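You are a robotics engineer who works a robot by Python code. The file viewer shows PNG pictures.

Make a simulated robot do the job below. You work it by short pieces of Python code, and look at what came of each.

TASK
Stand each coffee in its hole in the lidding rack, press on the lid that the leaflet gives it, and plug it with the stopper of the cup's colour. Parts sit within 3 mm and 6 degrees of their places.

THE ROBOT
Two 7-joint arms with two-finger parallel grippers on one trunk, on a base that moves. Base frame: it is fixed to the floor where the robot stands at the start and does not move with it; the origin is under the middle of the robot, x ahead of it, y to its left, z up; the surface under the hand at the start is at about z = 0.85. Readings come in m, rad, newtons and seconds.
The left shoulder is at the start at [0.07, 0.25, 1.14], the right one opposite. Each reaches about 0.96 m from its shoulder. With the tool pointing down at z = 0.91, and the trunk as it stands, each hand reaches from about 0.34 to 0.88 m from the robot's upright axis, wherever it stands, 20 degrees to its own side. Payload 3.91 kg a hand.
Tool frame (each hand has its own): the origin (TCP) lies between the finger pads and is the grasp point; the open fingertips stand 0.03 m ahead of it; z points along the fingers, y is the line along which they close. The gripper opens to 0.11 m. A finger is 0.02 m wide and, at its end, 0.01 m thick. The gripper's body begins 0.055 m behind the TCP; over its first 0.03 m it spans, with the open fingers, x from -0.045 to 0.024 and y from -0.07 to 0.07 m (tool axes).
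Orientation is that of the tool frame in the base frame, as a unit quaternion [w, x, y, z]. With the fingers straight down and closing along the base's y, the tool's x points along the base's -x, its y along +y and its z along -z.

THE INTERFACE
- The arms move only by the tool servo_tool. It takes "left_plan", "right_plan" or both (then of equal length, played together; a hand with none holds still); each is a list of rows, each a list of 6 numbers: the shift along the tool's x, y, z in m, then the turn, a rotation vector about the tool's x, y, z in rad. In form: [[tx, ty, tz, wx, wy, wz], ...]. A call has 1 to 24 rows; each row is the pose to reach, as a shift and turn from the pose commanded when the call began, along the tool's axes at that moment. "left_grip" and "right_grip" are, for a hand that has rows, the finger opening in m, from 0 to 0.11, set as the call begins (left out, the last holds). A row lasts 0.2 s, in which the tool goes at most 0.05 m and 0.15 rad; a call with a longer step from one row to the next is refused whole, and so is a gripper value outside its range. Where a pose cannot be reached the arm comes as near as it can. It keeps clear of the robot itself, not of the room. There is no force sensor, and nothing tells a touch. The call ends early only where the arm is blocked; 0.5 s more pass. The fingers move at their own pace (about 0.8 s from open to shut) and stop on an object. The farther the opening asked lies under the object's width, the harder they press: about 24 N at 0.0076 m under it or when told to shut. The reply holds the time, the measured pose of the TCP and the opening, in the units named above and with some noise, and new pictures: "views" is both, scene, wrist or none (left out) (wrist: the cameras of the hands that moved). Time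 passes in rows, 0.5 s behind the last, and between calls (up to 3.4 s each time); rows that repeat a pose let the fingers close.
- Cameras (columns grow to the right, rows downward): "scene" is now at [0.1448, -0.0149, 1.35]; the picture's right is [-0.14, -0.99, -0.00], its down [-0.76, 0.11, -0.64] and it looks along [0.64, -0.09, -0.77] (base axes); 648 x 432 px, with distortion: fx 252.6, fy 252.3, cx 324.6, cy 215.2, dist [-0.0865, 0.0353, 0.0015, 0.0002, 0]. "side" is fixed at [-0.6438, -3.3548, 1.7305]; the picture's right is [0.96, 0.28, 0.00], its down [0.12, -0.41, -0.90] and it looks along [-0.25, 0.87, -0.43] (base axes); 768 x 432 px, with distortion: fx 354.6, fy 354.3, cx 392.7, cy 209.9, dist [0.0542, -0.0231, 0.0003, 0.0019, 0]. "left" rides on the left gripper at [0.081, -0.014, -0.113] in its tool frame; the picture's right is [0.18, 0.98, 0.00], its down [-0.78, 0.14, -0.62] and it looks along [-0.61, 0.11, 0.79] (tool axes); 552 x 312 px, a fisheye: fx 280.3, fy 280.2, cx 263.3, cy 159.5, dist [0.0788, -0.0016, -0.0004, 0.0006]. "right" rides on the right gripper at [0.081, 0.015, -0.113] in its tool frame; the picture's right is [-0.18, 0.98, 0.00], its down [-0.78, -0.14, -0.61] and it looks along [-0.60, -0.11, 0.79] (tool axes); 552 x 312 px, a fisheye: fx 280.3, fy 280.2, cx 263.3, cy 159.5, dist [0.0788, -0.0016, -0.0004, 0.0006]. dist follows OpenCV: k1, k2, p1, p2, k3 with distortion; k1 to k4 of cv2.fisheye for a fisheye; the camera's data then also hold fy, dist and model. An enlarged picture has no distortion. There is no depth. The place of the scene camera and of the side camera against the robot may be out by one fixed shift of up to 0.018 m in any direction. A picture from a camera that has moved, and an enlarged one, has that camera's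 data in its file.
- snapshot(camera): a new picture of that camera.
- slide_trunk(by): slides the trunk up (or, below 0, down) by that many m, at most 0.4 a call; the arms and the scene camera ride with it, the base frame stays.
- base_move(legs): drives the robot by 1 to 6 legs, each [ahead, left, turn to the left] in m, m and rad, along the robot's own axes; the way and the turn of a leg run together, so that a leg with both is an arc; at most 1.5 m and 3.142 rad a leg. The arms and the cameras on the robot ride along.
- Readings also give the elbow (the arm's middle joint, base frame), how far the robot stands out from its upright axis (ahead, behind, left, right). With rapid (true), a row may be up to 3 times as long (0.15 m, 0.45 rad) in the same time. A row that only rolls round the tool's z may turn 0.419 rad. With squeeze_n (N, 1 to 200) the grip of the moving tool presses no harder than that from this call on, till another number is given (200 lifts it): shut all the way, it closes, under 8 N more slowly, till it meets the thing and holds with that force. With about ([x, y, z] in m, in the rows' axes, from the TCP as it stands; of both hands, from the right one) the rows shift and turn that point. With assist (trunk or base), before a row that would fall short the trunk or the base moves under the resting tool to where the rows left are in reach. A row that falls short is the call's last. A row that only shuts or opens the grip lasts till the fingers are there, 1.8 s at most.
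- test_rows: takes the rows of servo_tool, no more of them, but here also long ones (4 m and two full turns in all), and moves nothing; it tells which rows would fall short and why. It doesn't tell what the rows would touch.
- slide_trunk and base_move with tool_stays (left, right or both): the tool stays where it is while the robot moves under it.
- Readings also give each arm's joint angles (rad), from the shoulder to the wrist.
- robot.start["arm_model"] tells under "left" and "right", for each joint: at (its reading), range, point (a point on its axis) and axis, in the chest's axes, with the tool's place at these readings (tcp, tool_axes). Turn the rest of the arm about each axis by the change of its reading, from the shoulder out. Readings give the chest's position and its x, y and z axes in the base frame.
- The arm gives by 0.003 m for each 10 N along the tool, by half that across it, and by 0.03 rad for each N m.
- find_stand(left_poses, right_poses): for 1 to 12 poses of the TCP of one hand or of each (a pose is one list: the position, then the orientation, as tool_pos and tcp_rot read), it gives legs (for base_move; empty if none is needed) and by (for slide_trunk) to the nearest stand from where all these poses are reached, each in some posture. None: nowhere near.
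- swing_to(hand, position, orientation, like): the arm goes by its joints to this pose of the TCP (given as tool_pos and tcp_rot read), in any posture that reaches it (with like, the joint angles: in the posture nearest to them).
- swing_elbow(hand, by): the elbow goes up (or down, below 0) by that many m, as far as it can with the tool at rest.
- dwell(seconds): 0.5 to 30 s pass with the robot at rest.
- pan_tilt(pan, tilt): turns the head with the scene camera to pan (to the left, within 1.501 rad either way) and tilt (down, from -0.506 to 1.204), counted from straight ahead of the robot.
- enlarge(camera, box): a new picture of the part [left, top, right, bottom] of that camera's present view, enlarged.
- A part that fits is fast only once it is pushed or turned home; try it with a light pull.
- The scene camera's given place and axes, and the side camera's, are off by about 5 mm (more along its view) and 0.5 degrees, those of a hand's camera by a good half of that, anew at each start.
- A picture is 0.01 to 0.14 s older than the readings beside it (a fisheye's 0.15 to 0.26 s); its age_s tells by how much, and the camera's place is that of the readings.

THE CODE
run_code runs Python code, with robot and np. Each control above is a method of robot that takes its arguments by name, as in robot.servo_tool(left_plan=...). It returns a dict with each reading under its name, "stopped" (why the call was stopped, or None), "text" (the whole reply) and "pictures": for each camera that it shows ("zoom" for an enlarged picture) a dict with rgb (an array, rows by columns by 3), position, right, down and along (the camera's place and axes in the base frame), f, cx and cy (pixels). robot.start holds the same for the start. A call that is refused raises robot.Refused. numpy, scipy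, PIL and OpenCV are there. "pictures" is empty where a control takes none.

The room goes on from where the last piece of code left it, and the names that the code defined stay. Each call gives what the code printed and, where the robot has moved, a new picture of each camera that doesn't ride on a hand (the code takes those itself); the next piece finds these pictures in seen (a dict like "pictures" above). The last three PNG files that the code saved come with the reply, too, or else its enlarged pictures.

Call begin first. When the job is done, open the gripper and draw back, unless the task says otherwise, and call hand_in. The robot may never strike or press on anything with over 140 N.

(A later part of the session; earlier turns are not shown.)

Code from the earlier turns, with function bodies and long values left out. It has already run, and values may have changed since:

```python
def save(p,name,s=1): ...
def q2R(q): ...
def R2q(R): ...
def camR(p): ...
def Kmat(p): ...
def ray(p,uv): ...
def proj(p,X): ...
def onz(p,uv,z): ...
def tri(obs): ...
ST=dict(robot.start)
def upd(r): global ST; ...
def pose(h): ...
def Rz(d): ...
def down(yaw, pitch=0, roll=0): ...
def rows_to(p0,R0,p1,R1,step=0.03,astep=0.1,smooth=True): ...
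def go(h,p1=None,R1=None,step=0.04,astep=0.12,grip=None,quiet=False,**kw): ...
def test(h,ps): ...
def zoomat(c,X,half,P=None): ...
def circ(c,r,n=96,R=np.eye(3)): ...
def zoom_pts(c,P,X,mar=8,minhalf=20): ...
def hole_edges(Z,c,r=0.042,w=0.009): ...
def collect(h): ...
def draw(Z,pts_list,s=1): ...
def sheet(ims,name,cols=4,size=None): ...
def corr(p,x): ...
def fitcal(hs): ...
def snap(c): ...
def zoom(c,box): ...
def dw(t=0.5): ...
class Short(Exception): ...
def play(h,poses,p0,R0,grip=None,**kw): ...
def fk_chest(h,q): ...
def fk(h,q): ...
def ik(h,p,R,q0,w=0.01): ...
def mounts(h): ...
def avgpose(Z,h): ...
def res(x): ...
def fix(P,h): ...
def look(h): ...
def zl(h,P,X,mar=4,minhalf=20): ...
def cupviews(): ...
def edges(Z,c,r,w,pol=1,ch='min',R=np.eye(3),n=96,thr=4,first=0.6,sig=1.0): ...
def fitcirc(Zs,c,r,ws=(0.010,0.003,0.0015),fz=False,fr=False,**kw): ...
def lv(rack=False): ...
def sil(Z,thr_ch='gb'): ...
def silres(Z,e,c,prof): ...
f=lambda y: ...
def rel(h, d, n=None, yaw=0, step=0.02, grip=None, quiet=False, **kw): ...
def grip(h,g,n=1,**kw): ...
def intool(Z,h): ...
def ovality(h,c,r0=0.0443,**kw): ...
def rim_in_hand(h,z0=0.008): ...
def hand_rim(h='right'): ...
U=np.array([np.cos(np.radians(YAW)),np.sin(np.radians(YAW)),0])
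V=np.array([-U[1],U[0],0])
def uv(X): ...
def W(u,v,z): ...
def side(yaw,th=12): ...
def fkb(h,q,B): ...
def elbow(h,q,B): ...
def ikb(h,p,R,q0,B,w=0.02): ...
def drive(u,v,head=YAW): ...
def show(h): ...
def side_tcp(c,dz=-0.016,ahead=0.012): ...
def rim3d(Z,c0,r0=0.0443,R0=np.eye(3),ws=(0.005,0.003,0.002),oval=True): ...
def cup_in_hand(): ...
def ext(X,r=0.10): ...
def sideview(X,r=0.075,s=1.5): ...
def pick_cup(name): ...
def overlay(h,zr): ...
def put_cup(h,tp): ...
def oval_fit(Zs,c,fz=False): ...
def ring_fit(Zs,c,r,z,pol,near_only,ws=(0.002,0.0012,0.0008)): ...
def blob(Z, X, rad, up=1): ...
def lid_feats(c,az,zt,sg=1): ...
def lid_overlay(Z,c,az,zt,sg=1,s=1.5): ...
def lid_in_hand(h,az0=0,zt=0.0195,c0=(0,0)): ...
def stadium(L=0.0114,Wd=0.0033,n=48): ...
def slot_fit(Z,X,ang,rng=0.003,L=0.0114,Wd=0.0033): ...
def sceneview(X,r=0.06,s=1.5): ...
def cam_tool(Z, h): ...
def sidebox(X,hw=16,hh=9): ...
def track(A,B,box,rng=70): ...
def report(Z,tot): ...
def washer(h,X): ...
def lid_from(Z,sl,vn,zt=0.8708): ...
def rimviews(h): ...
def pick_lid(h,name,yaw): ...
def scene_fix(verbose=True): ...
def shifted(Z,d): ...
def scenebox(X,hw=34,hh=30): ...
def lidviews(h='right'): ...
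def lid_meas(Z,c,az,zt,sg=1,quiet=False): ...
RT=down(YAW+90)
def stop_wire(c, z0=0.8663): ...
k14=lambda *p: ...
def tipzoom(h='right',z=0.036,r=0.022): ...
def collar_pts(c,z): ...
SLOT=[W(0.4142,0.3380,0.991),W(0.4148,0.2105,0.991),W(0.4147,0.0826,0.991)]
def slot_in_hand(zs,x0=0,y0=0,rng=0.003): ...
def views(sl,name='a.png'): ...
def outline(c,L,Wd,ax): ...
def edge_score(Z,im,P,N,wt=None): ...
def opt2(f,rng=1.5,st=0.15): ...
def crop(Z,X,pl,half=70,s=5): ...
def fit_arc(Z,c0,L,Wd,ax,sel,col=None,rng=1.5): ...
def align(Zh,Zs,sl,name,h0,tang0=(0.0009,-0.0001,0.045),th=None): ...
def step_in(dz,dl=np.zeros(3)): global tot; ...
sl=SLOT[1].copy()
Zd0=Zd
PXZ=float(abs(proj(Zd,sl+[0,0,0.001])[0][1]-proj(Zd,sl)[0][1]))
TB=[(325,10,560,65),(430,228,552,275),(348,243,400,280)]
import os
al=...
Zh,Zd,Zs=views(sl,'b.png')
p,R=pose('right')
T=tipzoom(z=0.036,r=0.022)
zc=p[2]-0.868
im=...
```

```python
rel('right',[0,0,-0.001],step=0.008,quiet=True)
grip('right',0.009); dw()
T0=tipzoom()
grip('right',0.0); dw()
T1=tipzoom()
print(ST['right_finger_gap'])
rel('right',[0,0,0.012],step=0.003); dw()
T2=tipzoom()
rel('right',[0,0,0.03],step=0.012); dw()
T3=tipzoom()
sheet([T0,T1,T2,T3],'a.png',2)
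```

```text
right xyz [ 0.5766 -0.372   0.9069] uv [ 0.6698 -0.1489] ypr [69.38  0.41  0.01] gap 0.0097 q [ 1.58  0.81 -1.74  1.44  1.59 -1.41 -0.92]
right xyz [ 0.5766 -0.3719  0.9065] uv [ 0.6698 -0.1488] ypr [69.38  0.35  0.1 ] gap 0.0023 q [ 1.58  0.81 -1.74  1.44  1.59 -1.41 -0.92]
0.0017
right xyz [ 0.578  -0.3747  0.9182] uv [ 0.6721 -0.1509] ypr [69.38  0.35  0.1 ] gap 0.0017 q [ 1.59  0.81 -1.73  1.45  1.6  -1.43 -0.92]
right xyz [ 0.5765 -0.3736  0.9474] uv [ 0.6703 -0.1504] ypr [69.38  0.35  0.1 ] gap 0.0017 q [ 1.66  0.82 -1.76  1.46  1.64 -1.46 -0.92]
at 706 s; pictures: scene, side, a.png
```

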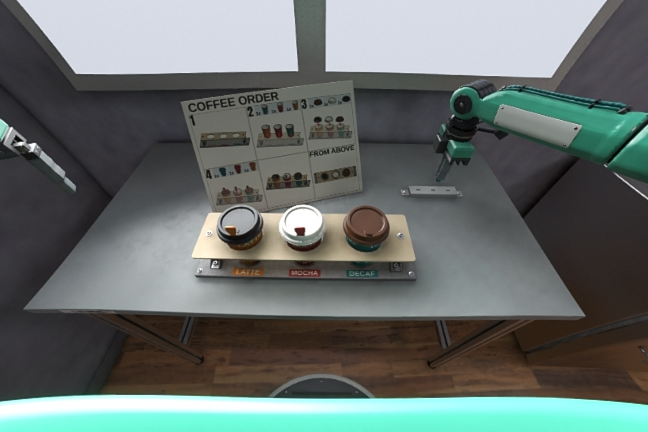

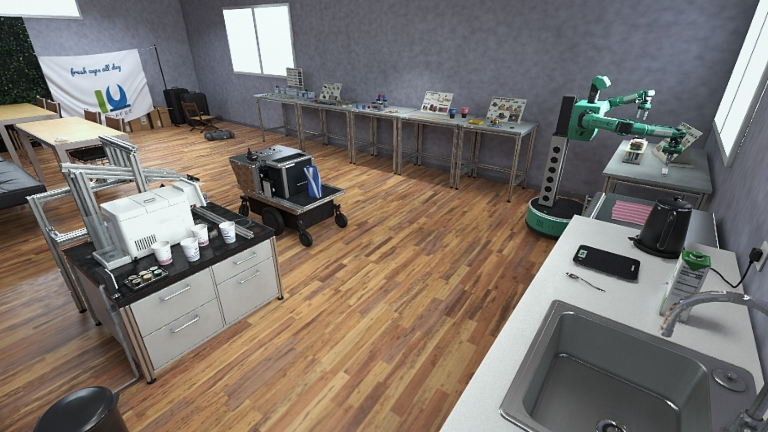

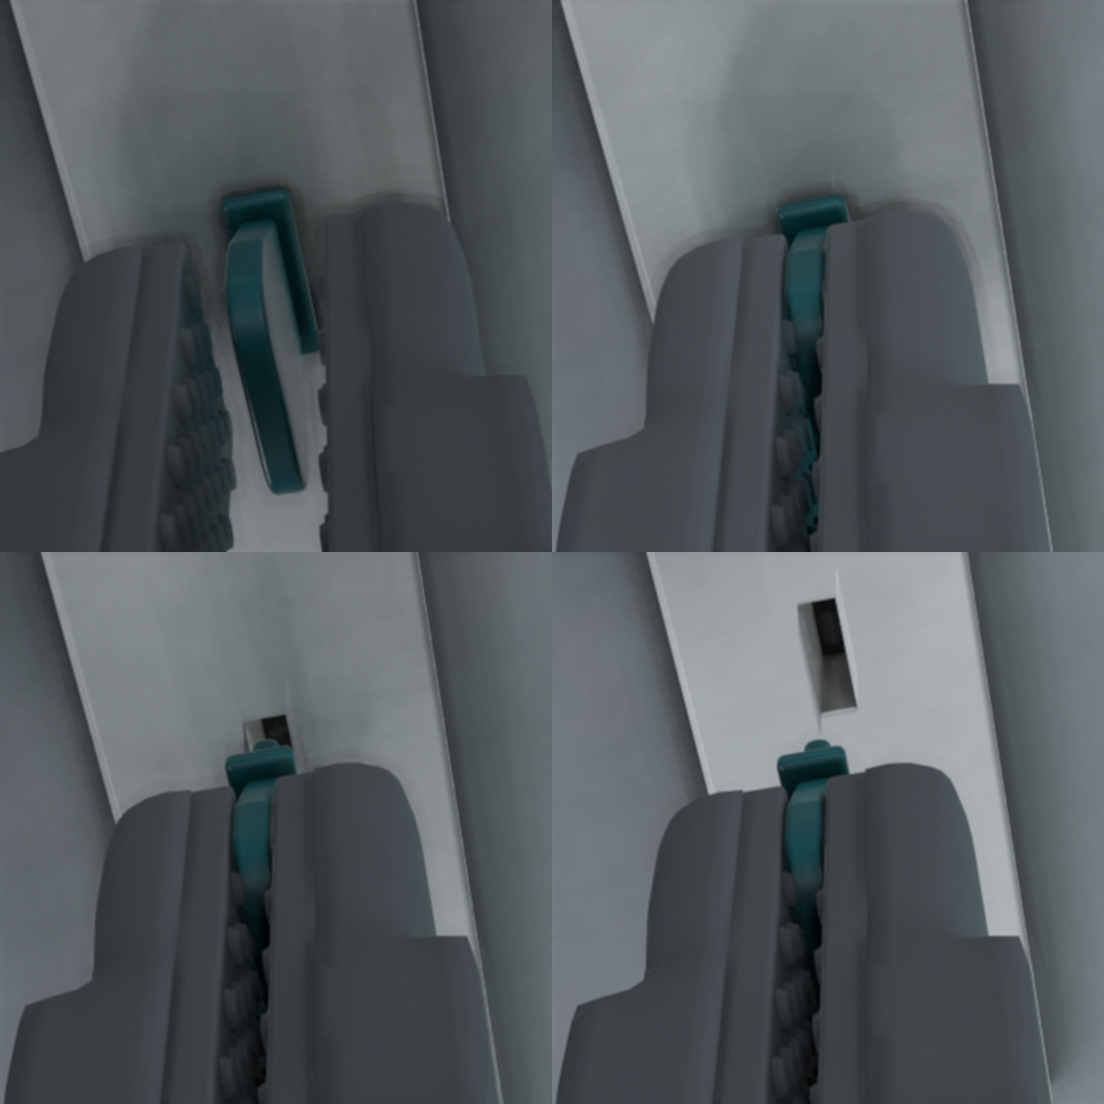

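```python
sl=SLOT[2].copy()
go('right',W(0.62,-0.15,1.08),RT,quiet=True)
go('right',W(0.43,0.0,1.10),RT,quiet=True)
go('right',np.r_[sl[:2],1.09],RT,quiet=True)
go('right',np.r_[sl[:2],1.066],RT,step=0.012); dw()
p,R=pose('right'); print(uv(p))
Z,A,ang,ol=slot_in_hand(p[2]-0.991)
draw(Z,[(proj(Z,ol),'lime')],2).save('a.png')
```

```text
right xyz [ 0.417  -0.0658  1.0653] uv [0.4139 0.083 ] ypr [69.32 -0.22  0.12] gap 0.0017 q [ 1.89  0.61 -1.62  2.19  1.86 -1.53  0.01]
[[0.4139 0.083  1.0654]]
slot in hand mm [ 0.53 -0.82 74.4 ] ang -1.7
at 713 s; pictures: scene, side, a.png
```

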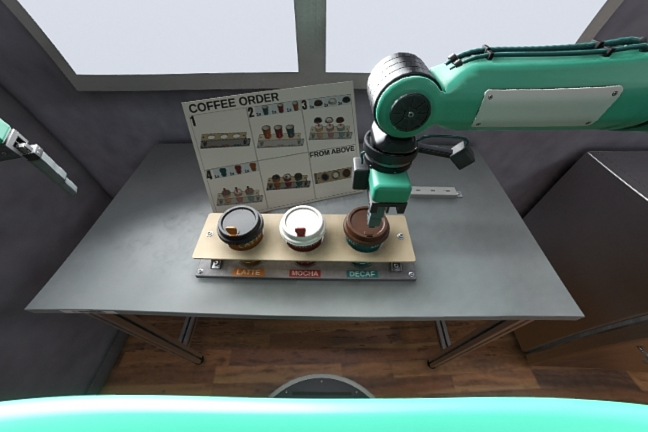

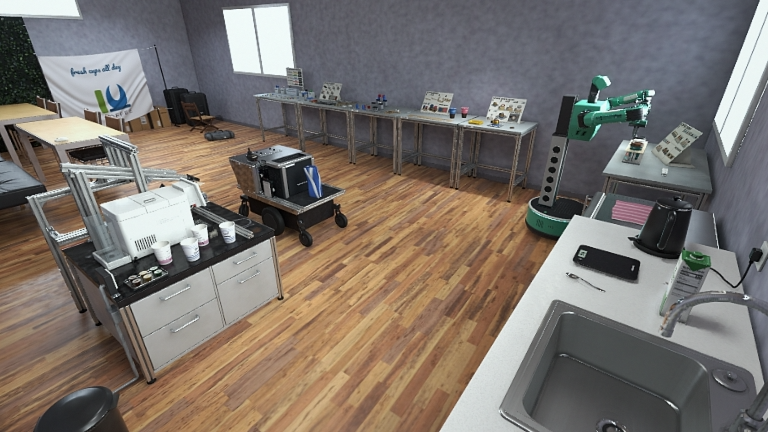

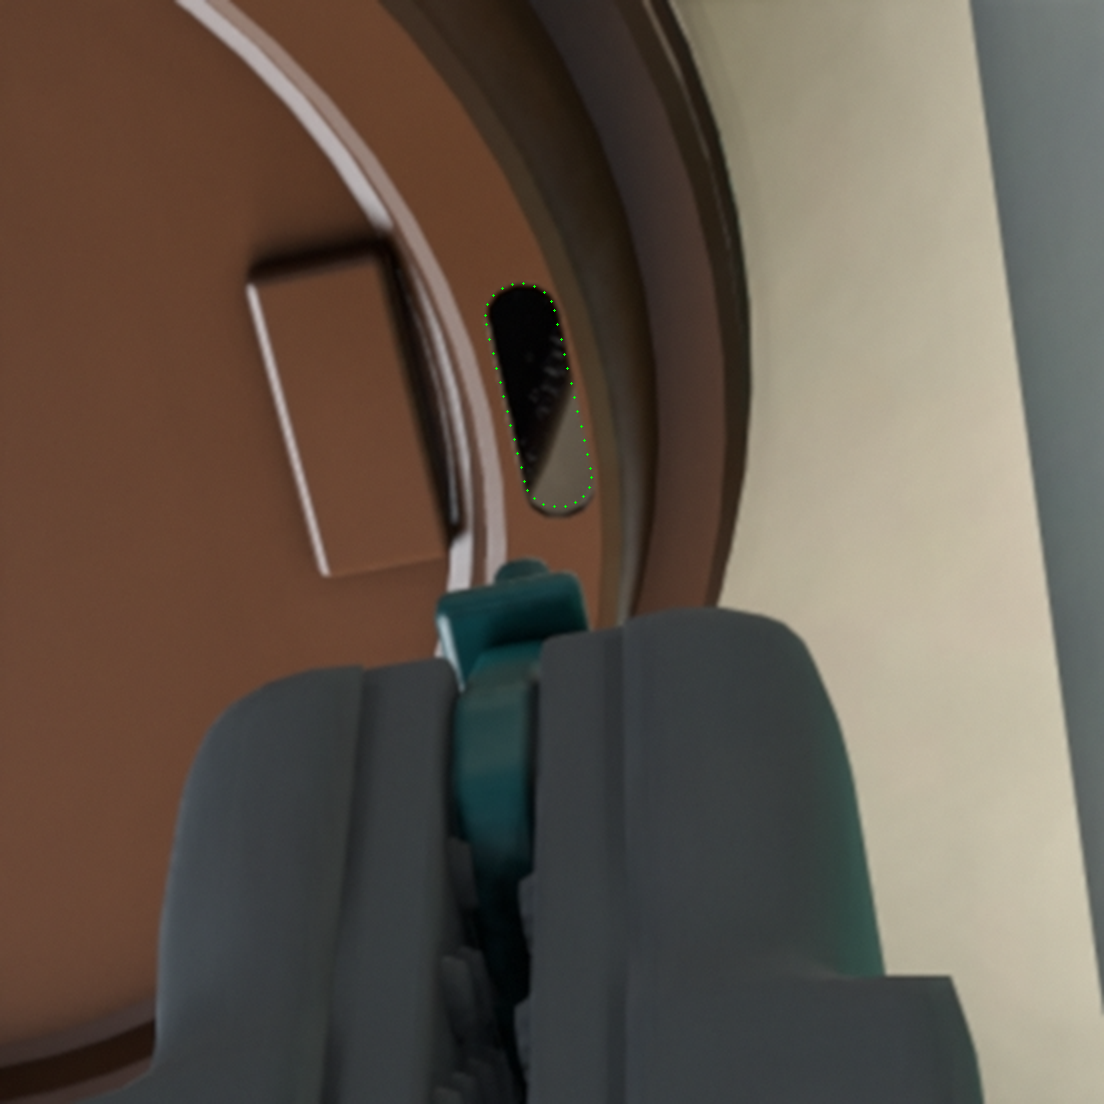

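```python
d=RT@np.array([0.0003-0.0008,A[1]+0.0003,0])
rel('right',d+[0,0,-0.0245],yaw=0.5,step=0.008); dw()
Zh,Zd,Zs=views(sl,'a.png')
d,ims=align(Zh,Zs,sl,'teal',0.005,tang0=(0.0007,-0.0003,0.045))
sheet(ims,'b.png',2)
```

```text
right xyz [ 0.4183 -0.0676  1.0401] uv [0.4158 0.0817] ypr [69.89  0.    0.  ] gap 0.0017 q [ 1.85  0.61 -1.64  2.2   1.81 -1.51  0.01]
tang-slot u,v,z mm [ 0.6  -0.58  4.01] miss 0.13 tang in hand [ 0.71 -0.24 45.  ]
at 715 s; pictures: scene, side, a.png, b.png
```

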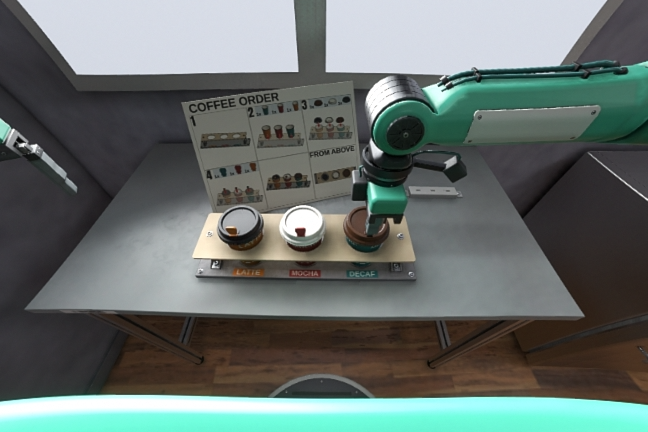

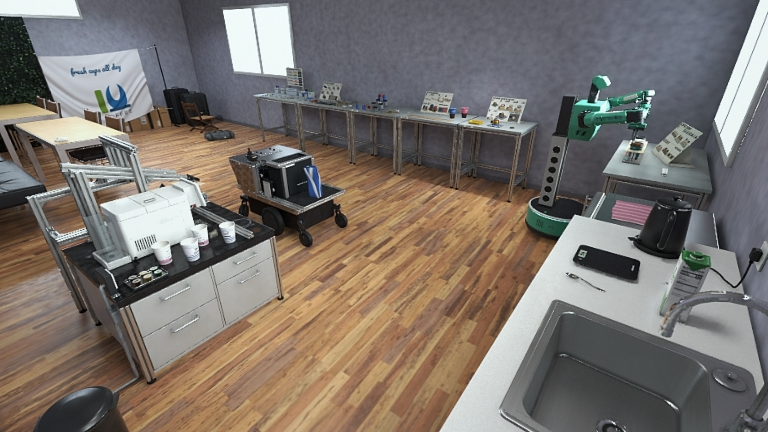

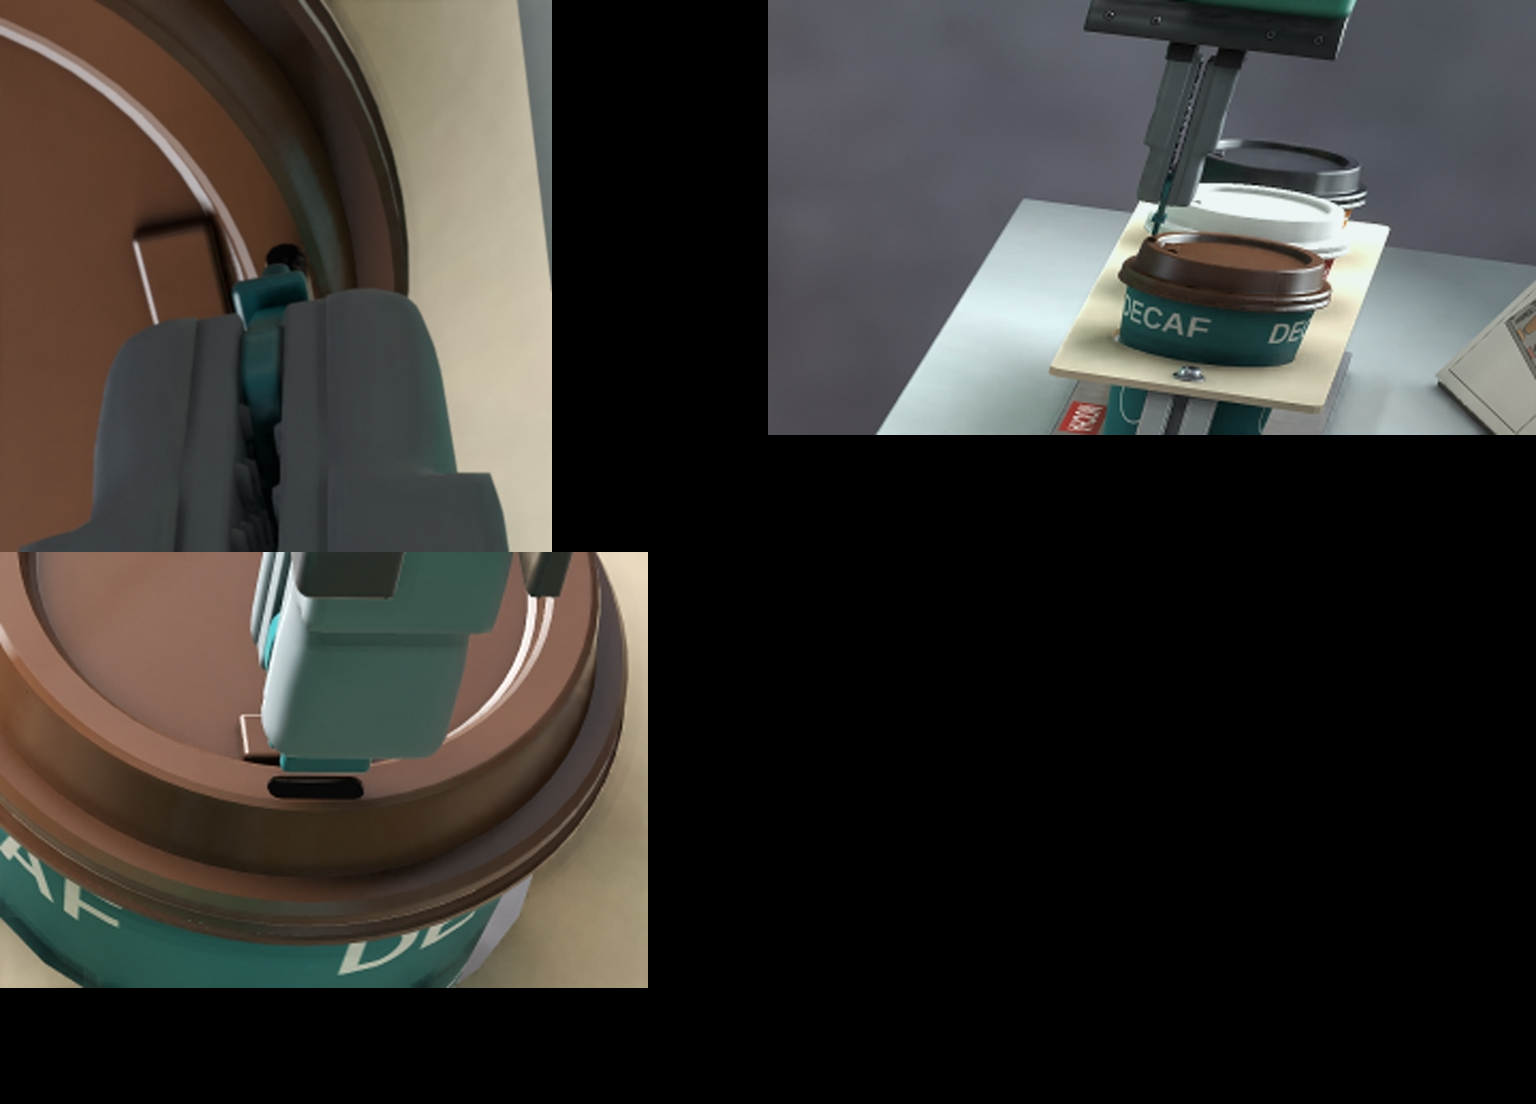

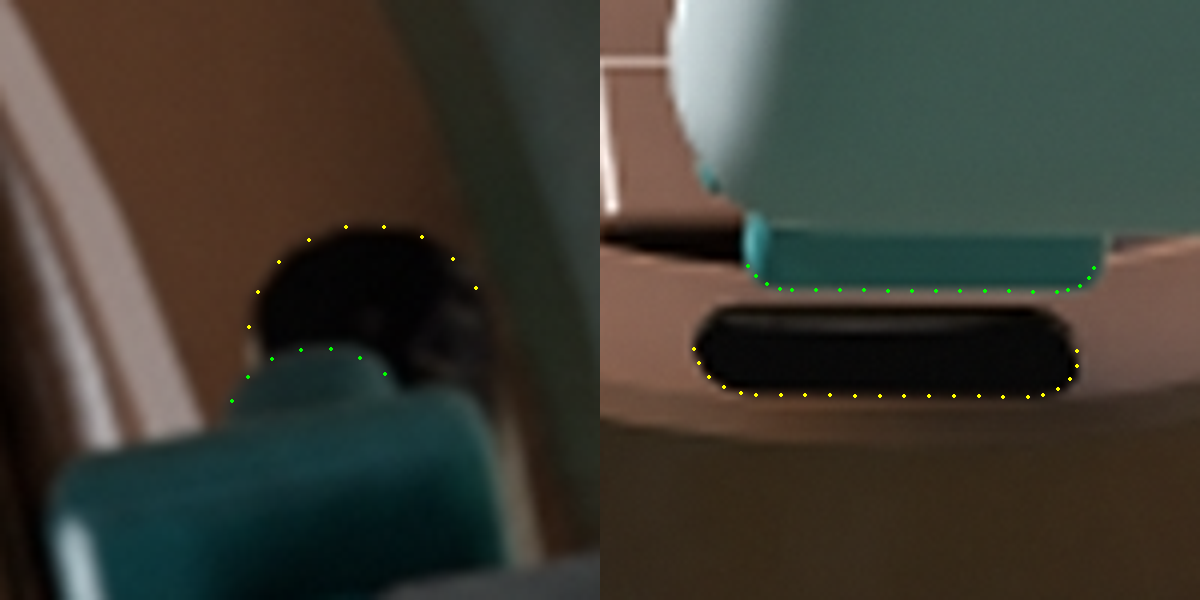

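```python
for k in range(5):
    if abs(d@U)<0.00025 and abs(d@V)<0.0003 and d[2]<0.0026: break
    rel('right',np.r_[-0.7*d[:2],-0.8*(d[2]-0.0019)],step=0.002,quiet=True); dw()
    Zh,Zd,Zs=views(sl,'a.png')
    d,ims=align(Zh,Zs,sl,'teal',0.002,tang0=(0.0007,-0.0003,0.045))
sheet(ims,'b.png',2)
```

```text
tang-slot u,v,z mm [-0.19  0.54  1.74] miss 0.27 tang in hand [ 0.68 -0.22 45.  ]
tang-slot u,v,z mm [-0.18  0.54  1.75] miss 0.25 tang in hand [ 0.68 -0.21 45.  ]
tang-slot u,v,z mm [ 0.21 -0.82  1.28] miss 0.71 tang in hand [ 1.62 -0.26 45.  ]
tang-slot u,v,z mm [-0.11  0.53  2.45] miss 0.17 tang in hand [ 0.65 -0.21 45.  ]
tang-slot u,v,z mm [ 0.15 -0.52  2.16] miss 0.03 tang in hand [ 0.73 -0.28 45.  ]
at 720 s; pictures: scene, side, a.png, b.png
```

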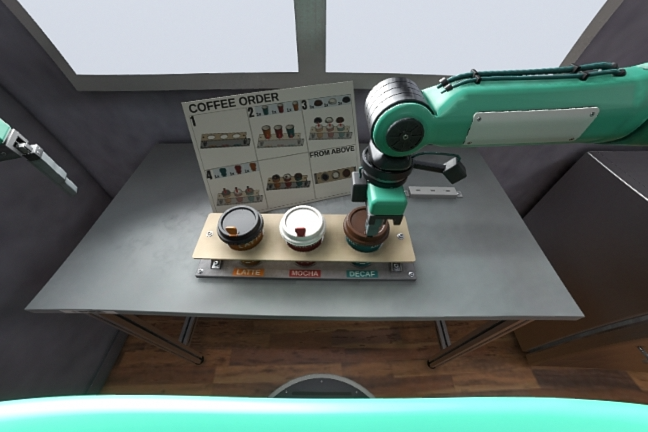

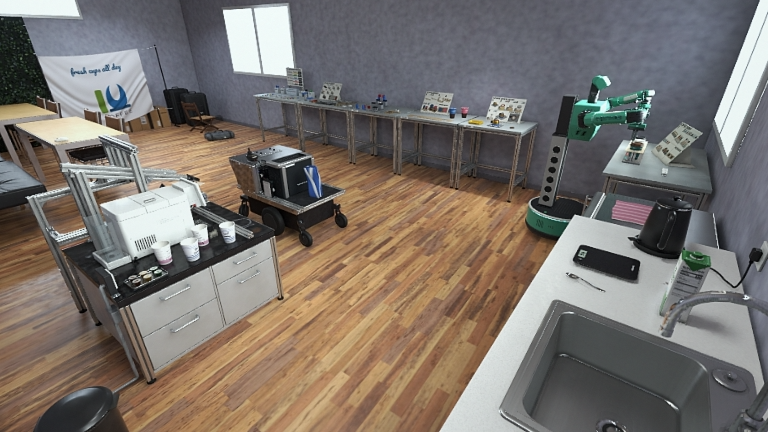

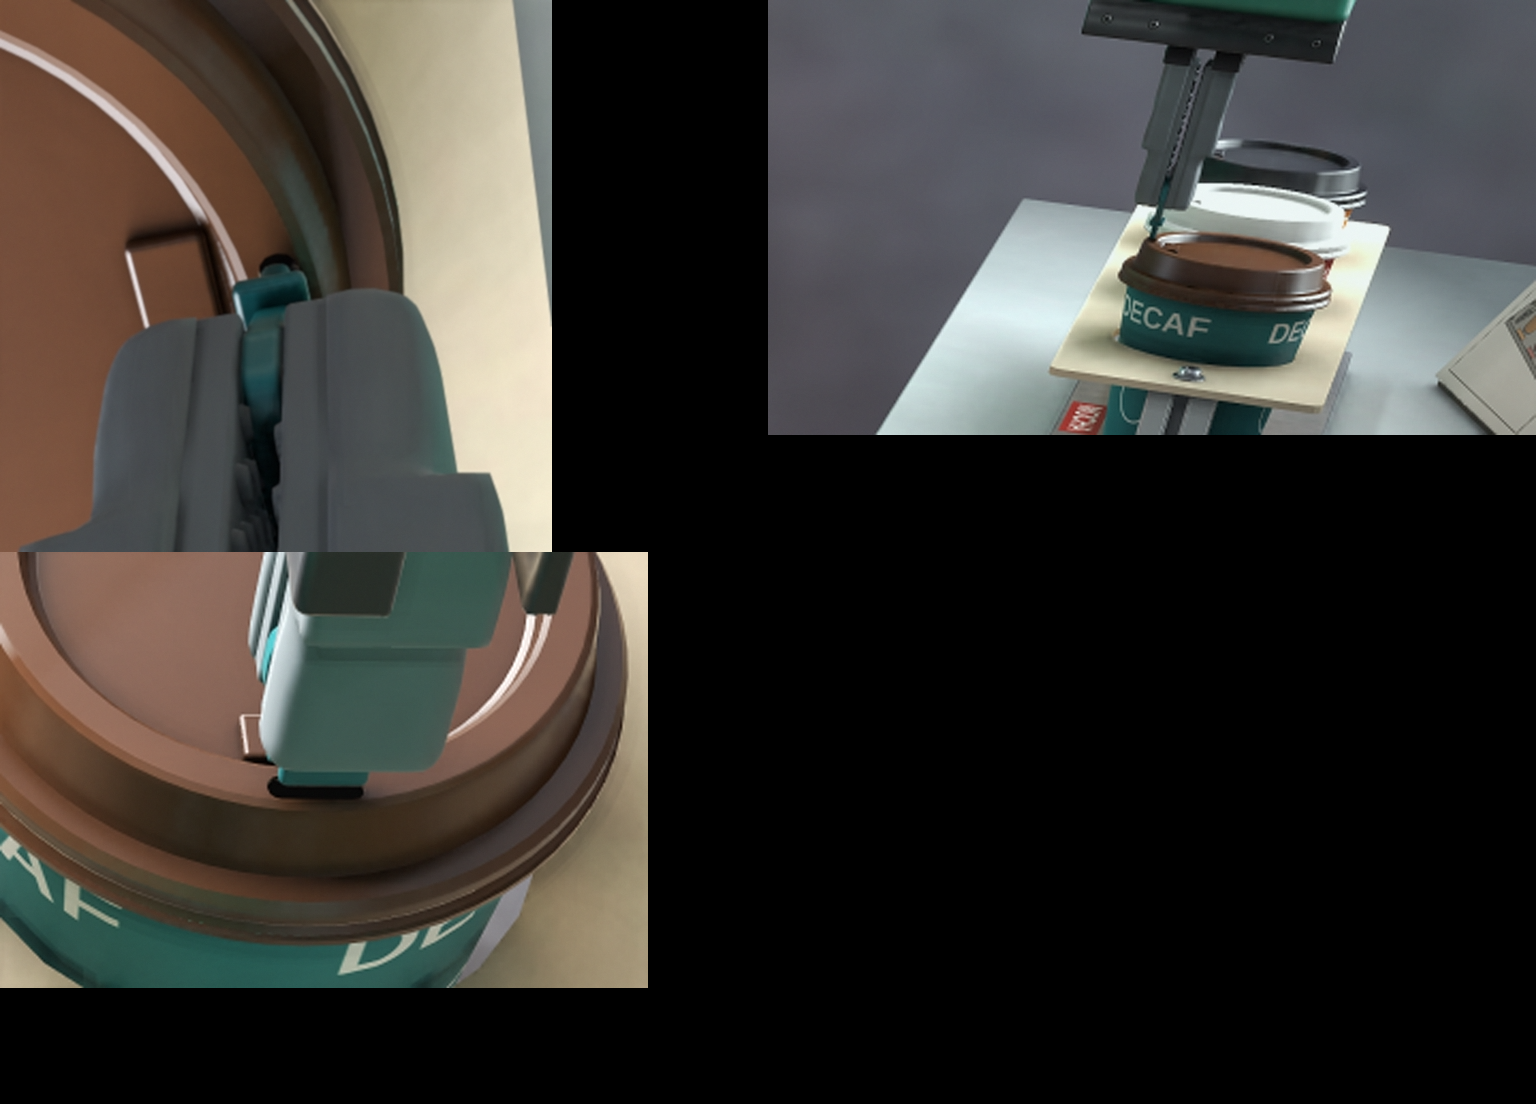

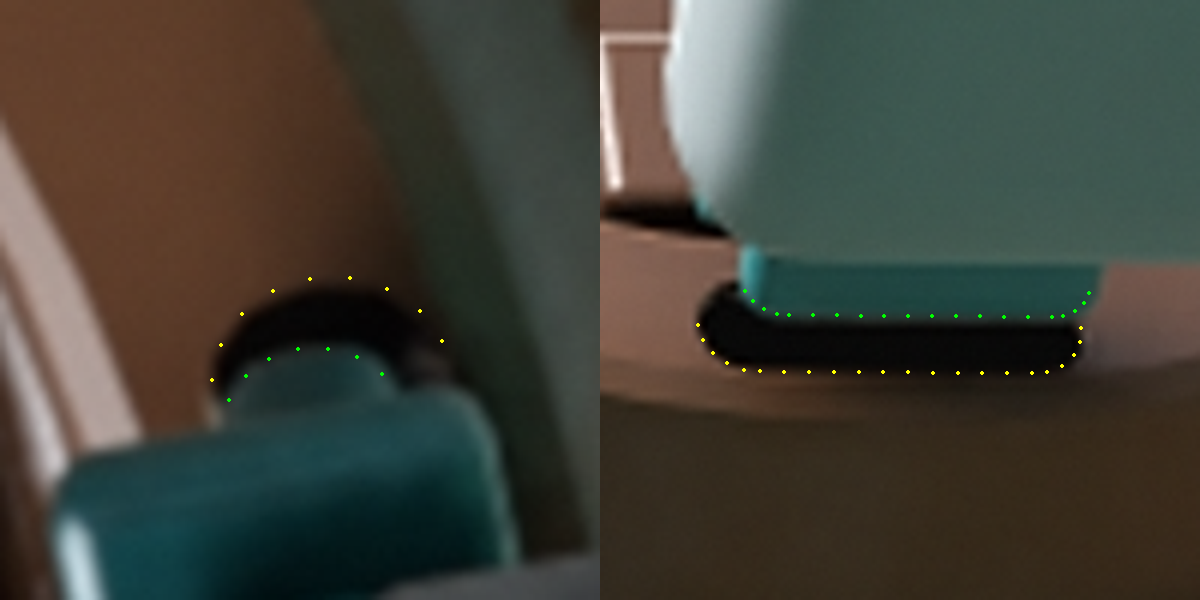

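```python
Zd0=Zd; tot=0
PXZ=float(abs(proj(Zd,sl+[0,0,0.001])[0][1]-proj(Zd,sl)[0][1])); print(PXZ)
TB=[(325,10,560,65),(440,236,568,300),(348,248,400,295)]
ims=step_in(0.0035,0.0003*V-0.00005*U)
sheet(ims,'a.png',3)
```

```text
1.9007076144459916
cmd 3.5 hand,lid dz [3.19, -0.01, -0.01] dx [-2.6, 0.0, -0.0] gap 0.0017
at 722 s; pictures: scene, side, b.png, a.png
```

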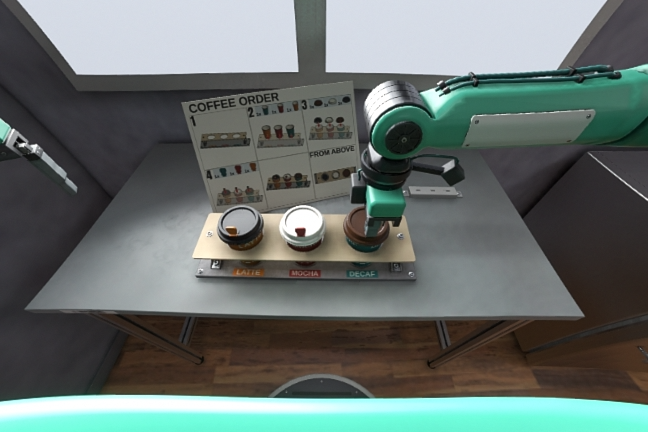

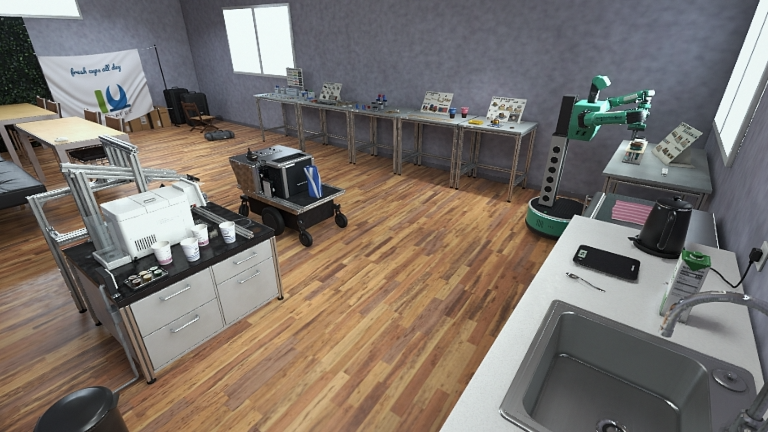

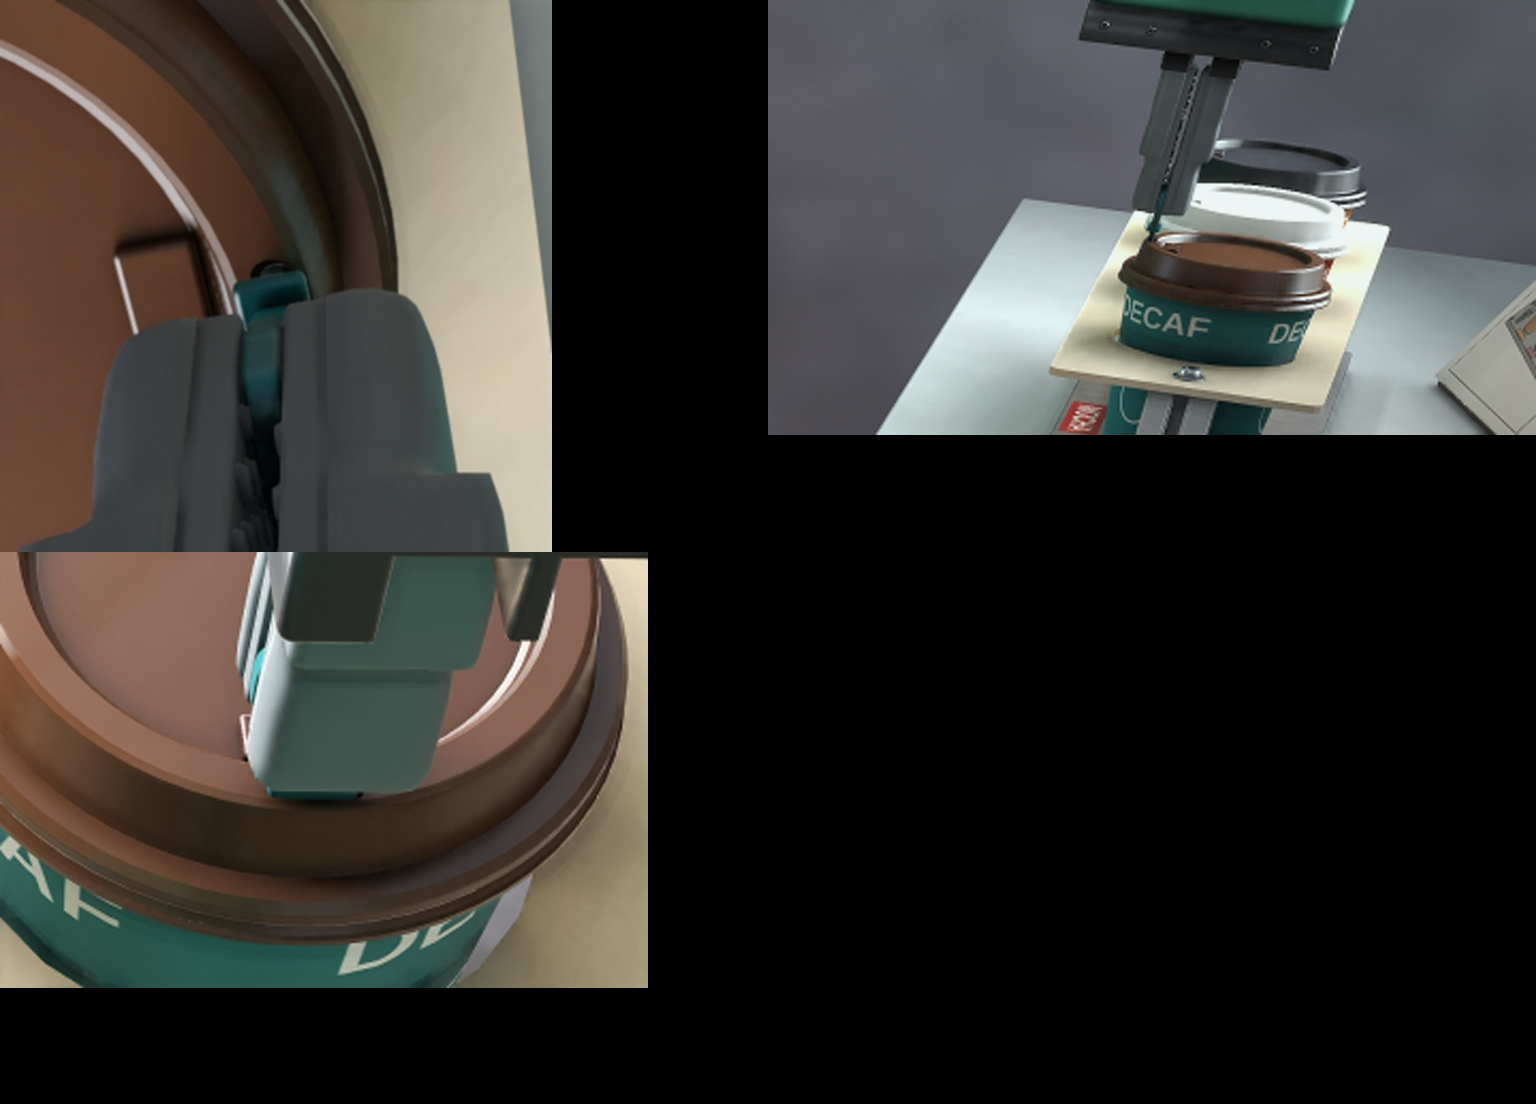

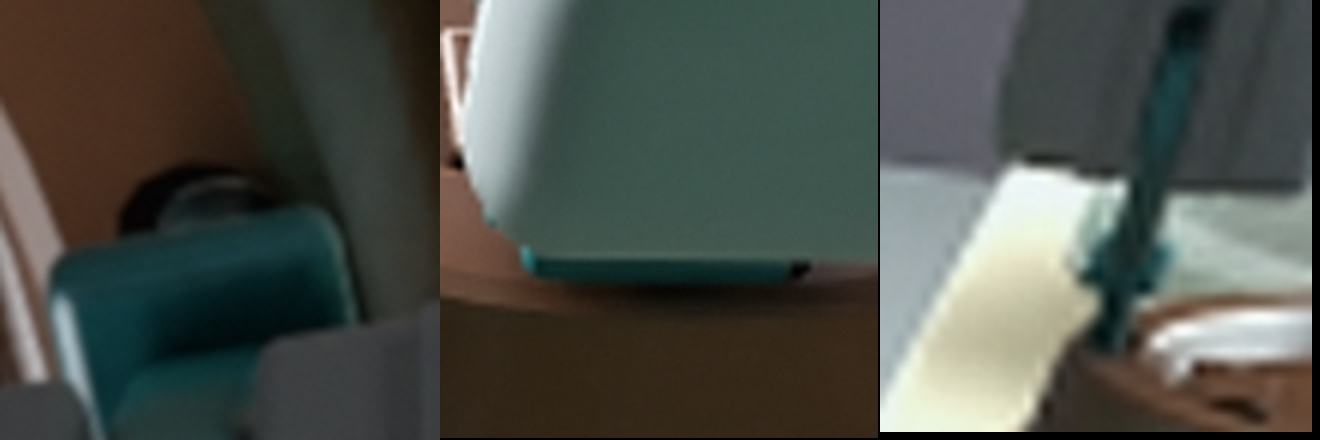

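```python
al=[]
al+=step_in(0.002,0.00025*U)
for dz in (0.002,0.0015):
    al+=step_in(dz)
sheet(al,'a.png',3)
os.remove('b.png')
```

```text
cmd 5.5 hand,lid dz [5.24, -0.01, -0.01] dx [-3.7, 0.0, -0.0] gap 0.0017
cmd 7.5 hand,lid dz [7.25, -0.01, -0.02] dx [-4.3, 0.0, -0.0] gap 0.0017
cmd 9.0 hand,lid dz [8.85, -0.01, -0.02] dx [-5.0, 0.0, -0.0] gap 0.0017
at 725 s; pictures: scene, side, a.png
```

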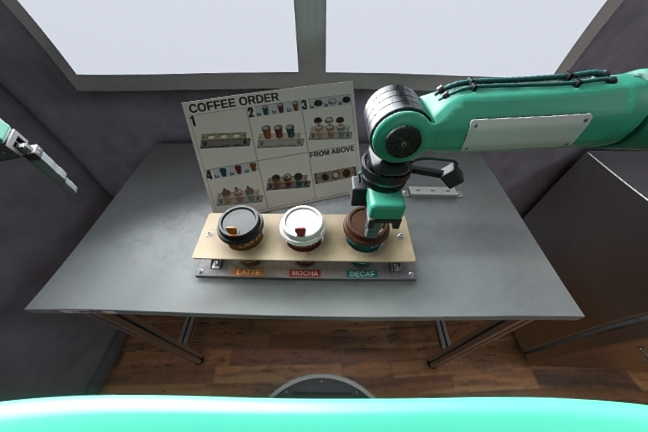

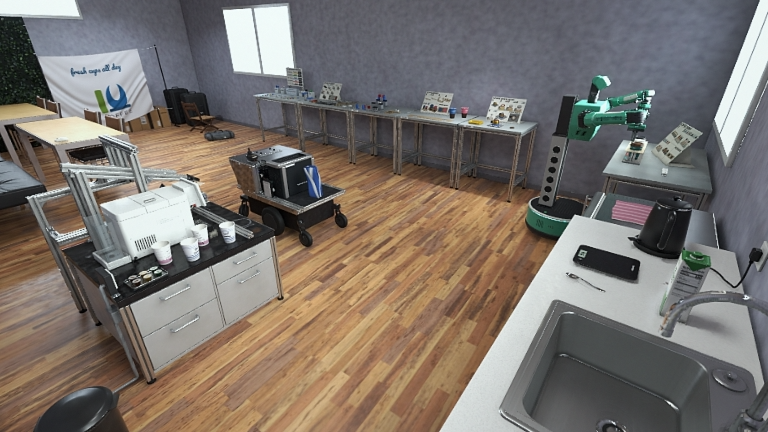

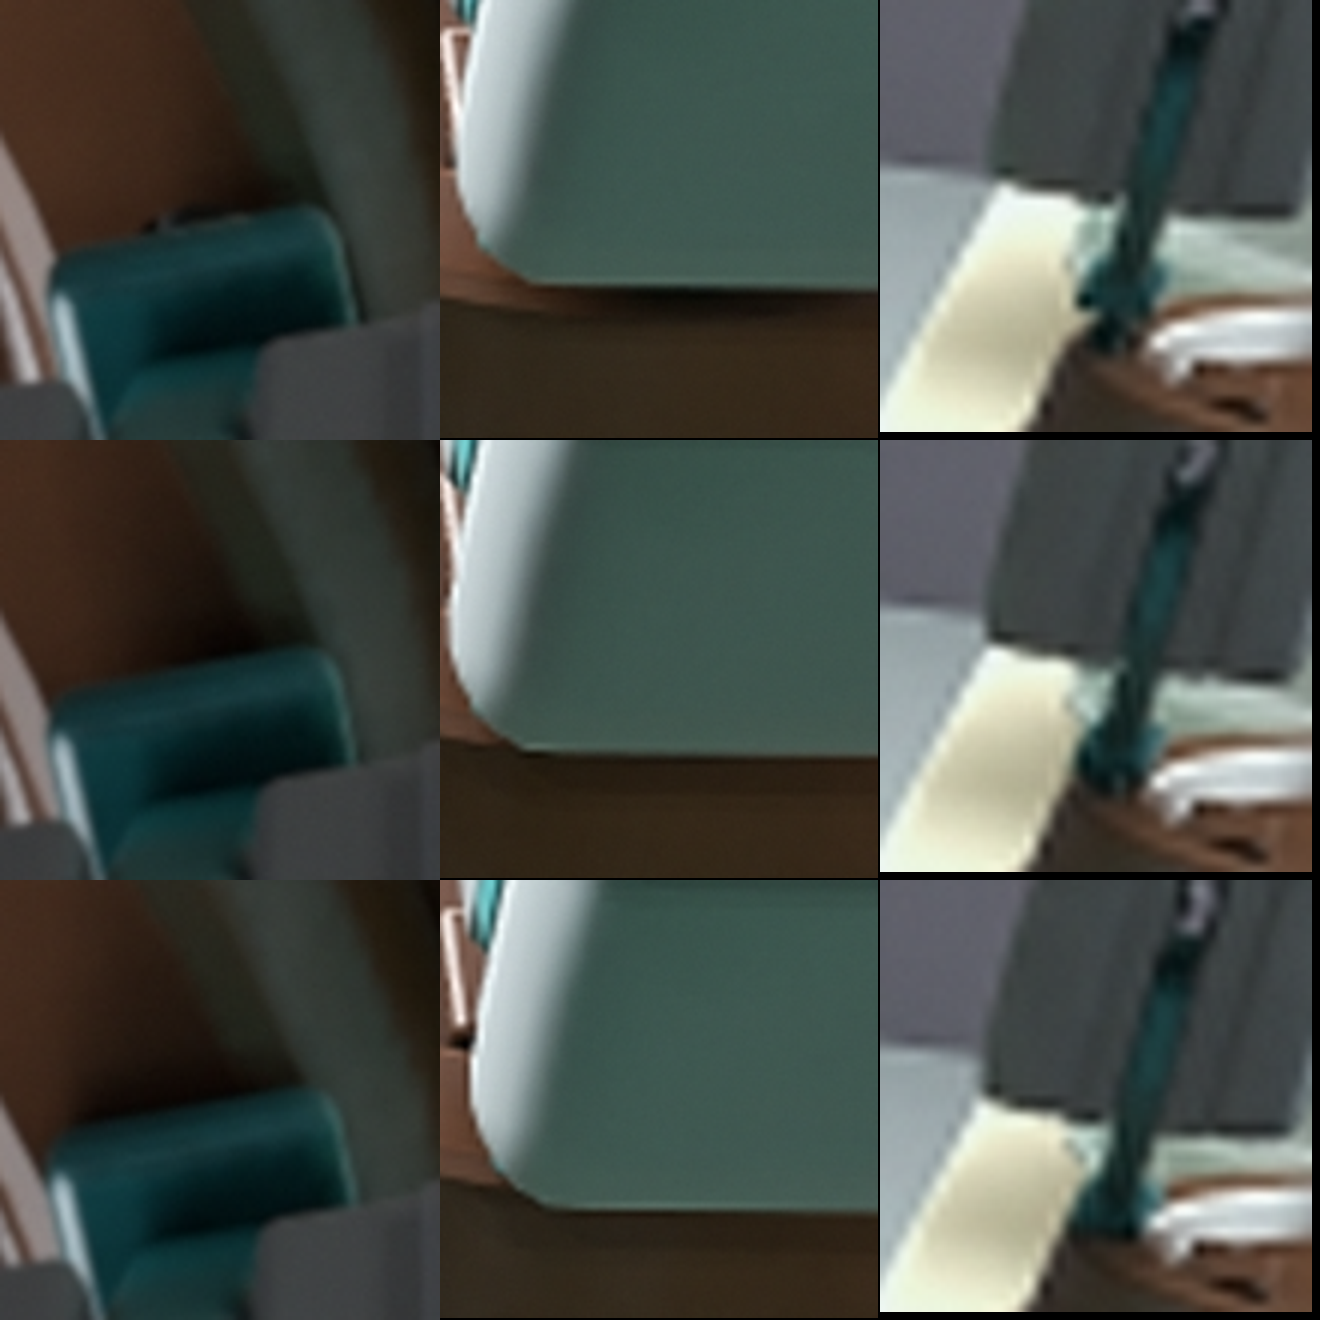

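```python
al=[]
for dz in (0.0015,0.0012,0.0014):
    al+=step_in(dz)
sheet(al,'a.png',3)
os.remove('b.png')
```

```text
cmd 10.5 hand,lid dz [9.01, -0.02, -0.0] dx [-5.0, -0.1, -0.1] gap 0.0017
cmd 11.7 hand,lid dz [9.01, -0.07, -0.02] dx [-5.6, -0.2, -0.2] gap 0.0017
cmd 13.1 hand,lid dz [9.01, -0.09, -0.04] dx [-5.9, -0.3, -0.3] gap 0.0017
at 729 s; pictures: scene, side, a.png
```

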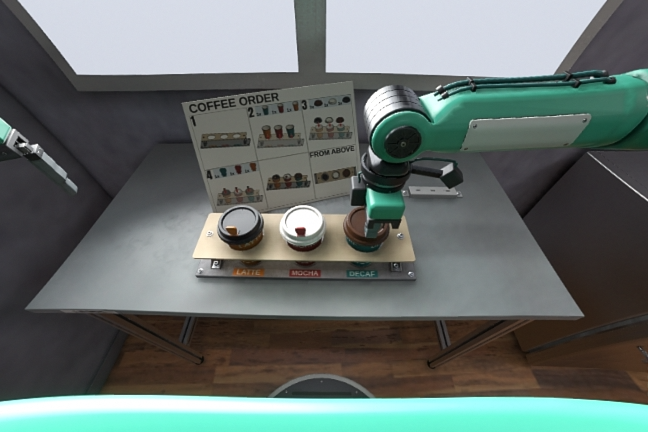

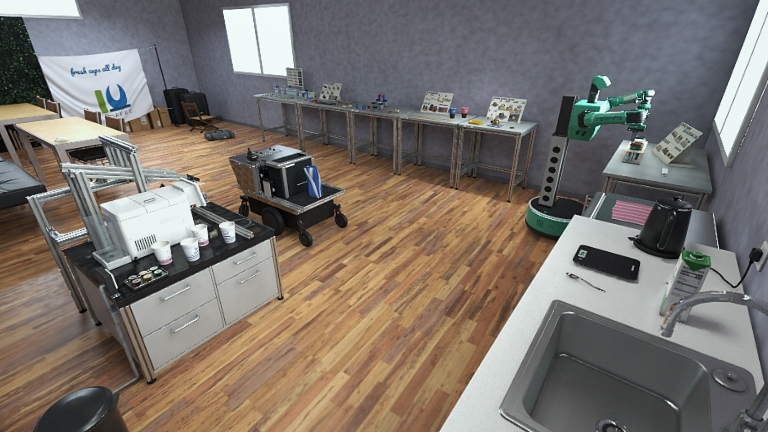

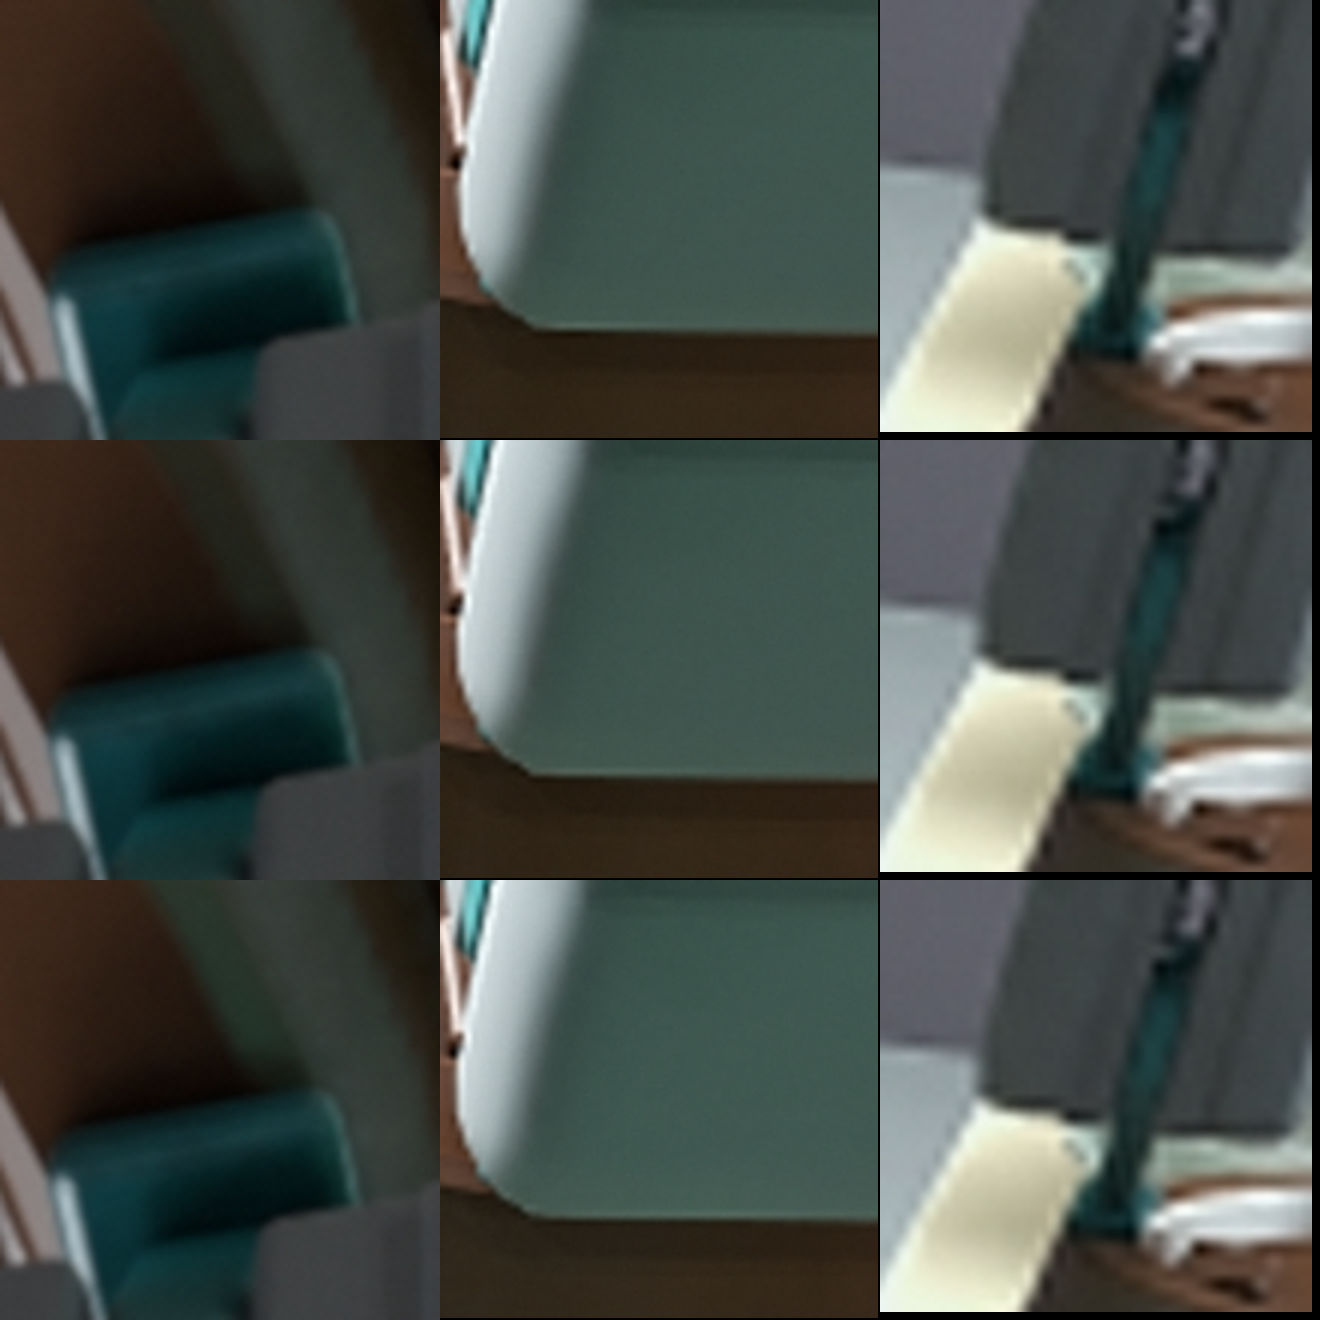

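```python
al=[]
al+=step_in(-0.0039)
for dz in (-0.0006,-0.0005,-0.0005,-0.0005,-0.0005):
    al+=step_in(dz)
    Sd=snap('side'); u,v=proj(Sd,sl-0.009*U-[0,0,0.002])[0]; u=round(u); v=round(v); Zq=zoom('side',[u-8,v-5,u+8,v+5])
    if track(Zd0,Zq,TB[0],30)[0][1]/PXZ<8.78: break
sheet(al[:3]+al[-3:],'a.png',3)
os.remove('b.png')
```

```text
cmd 9.2 hand,lid dz [8.92, -0.01, -0.02] dx [-4.6, 0.0, -0.0] gap 0.0017
cmd 8.6 hand,lid dz [8.9, -0.01, -0.03] dx [-4.6, 0.0, -0.0] gap 0.0017
cmd 8.1 hand,lid dz [8.9, -0.01, -0.02] dx [-4.6, 0.0, -0.0] gap 0.0017
cmd 7.6 hand,lid dz [8.34, 0.0, -0.49] dx [-4.1, 0.1, 0.2] gap 0.0017
at 733 s; pictures: scene, side, a.png
```

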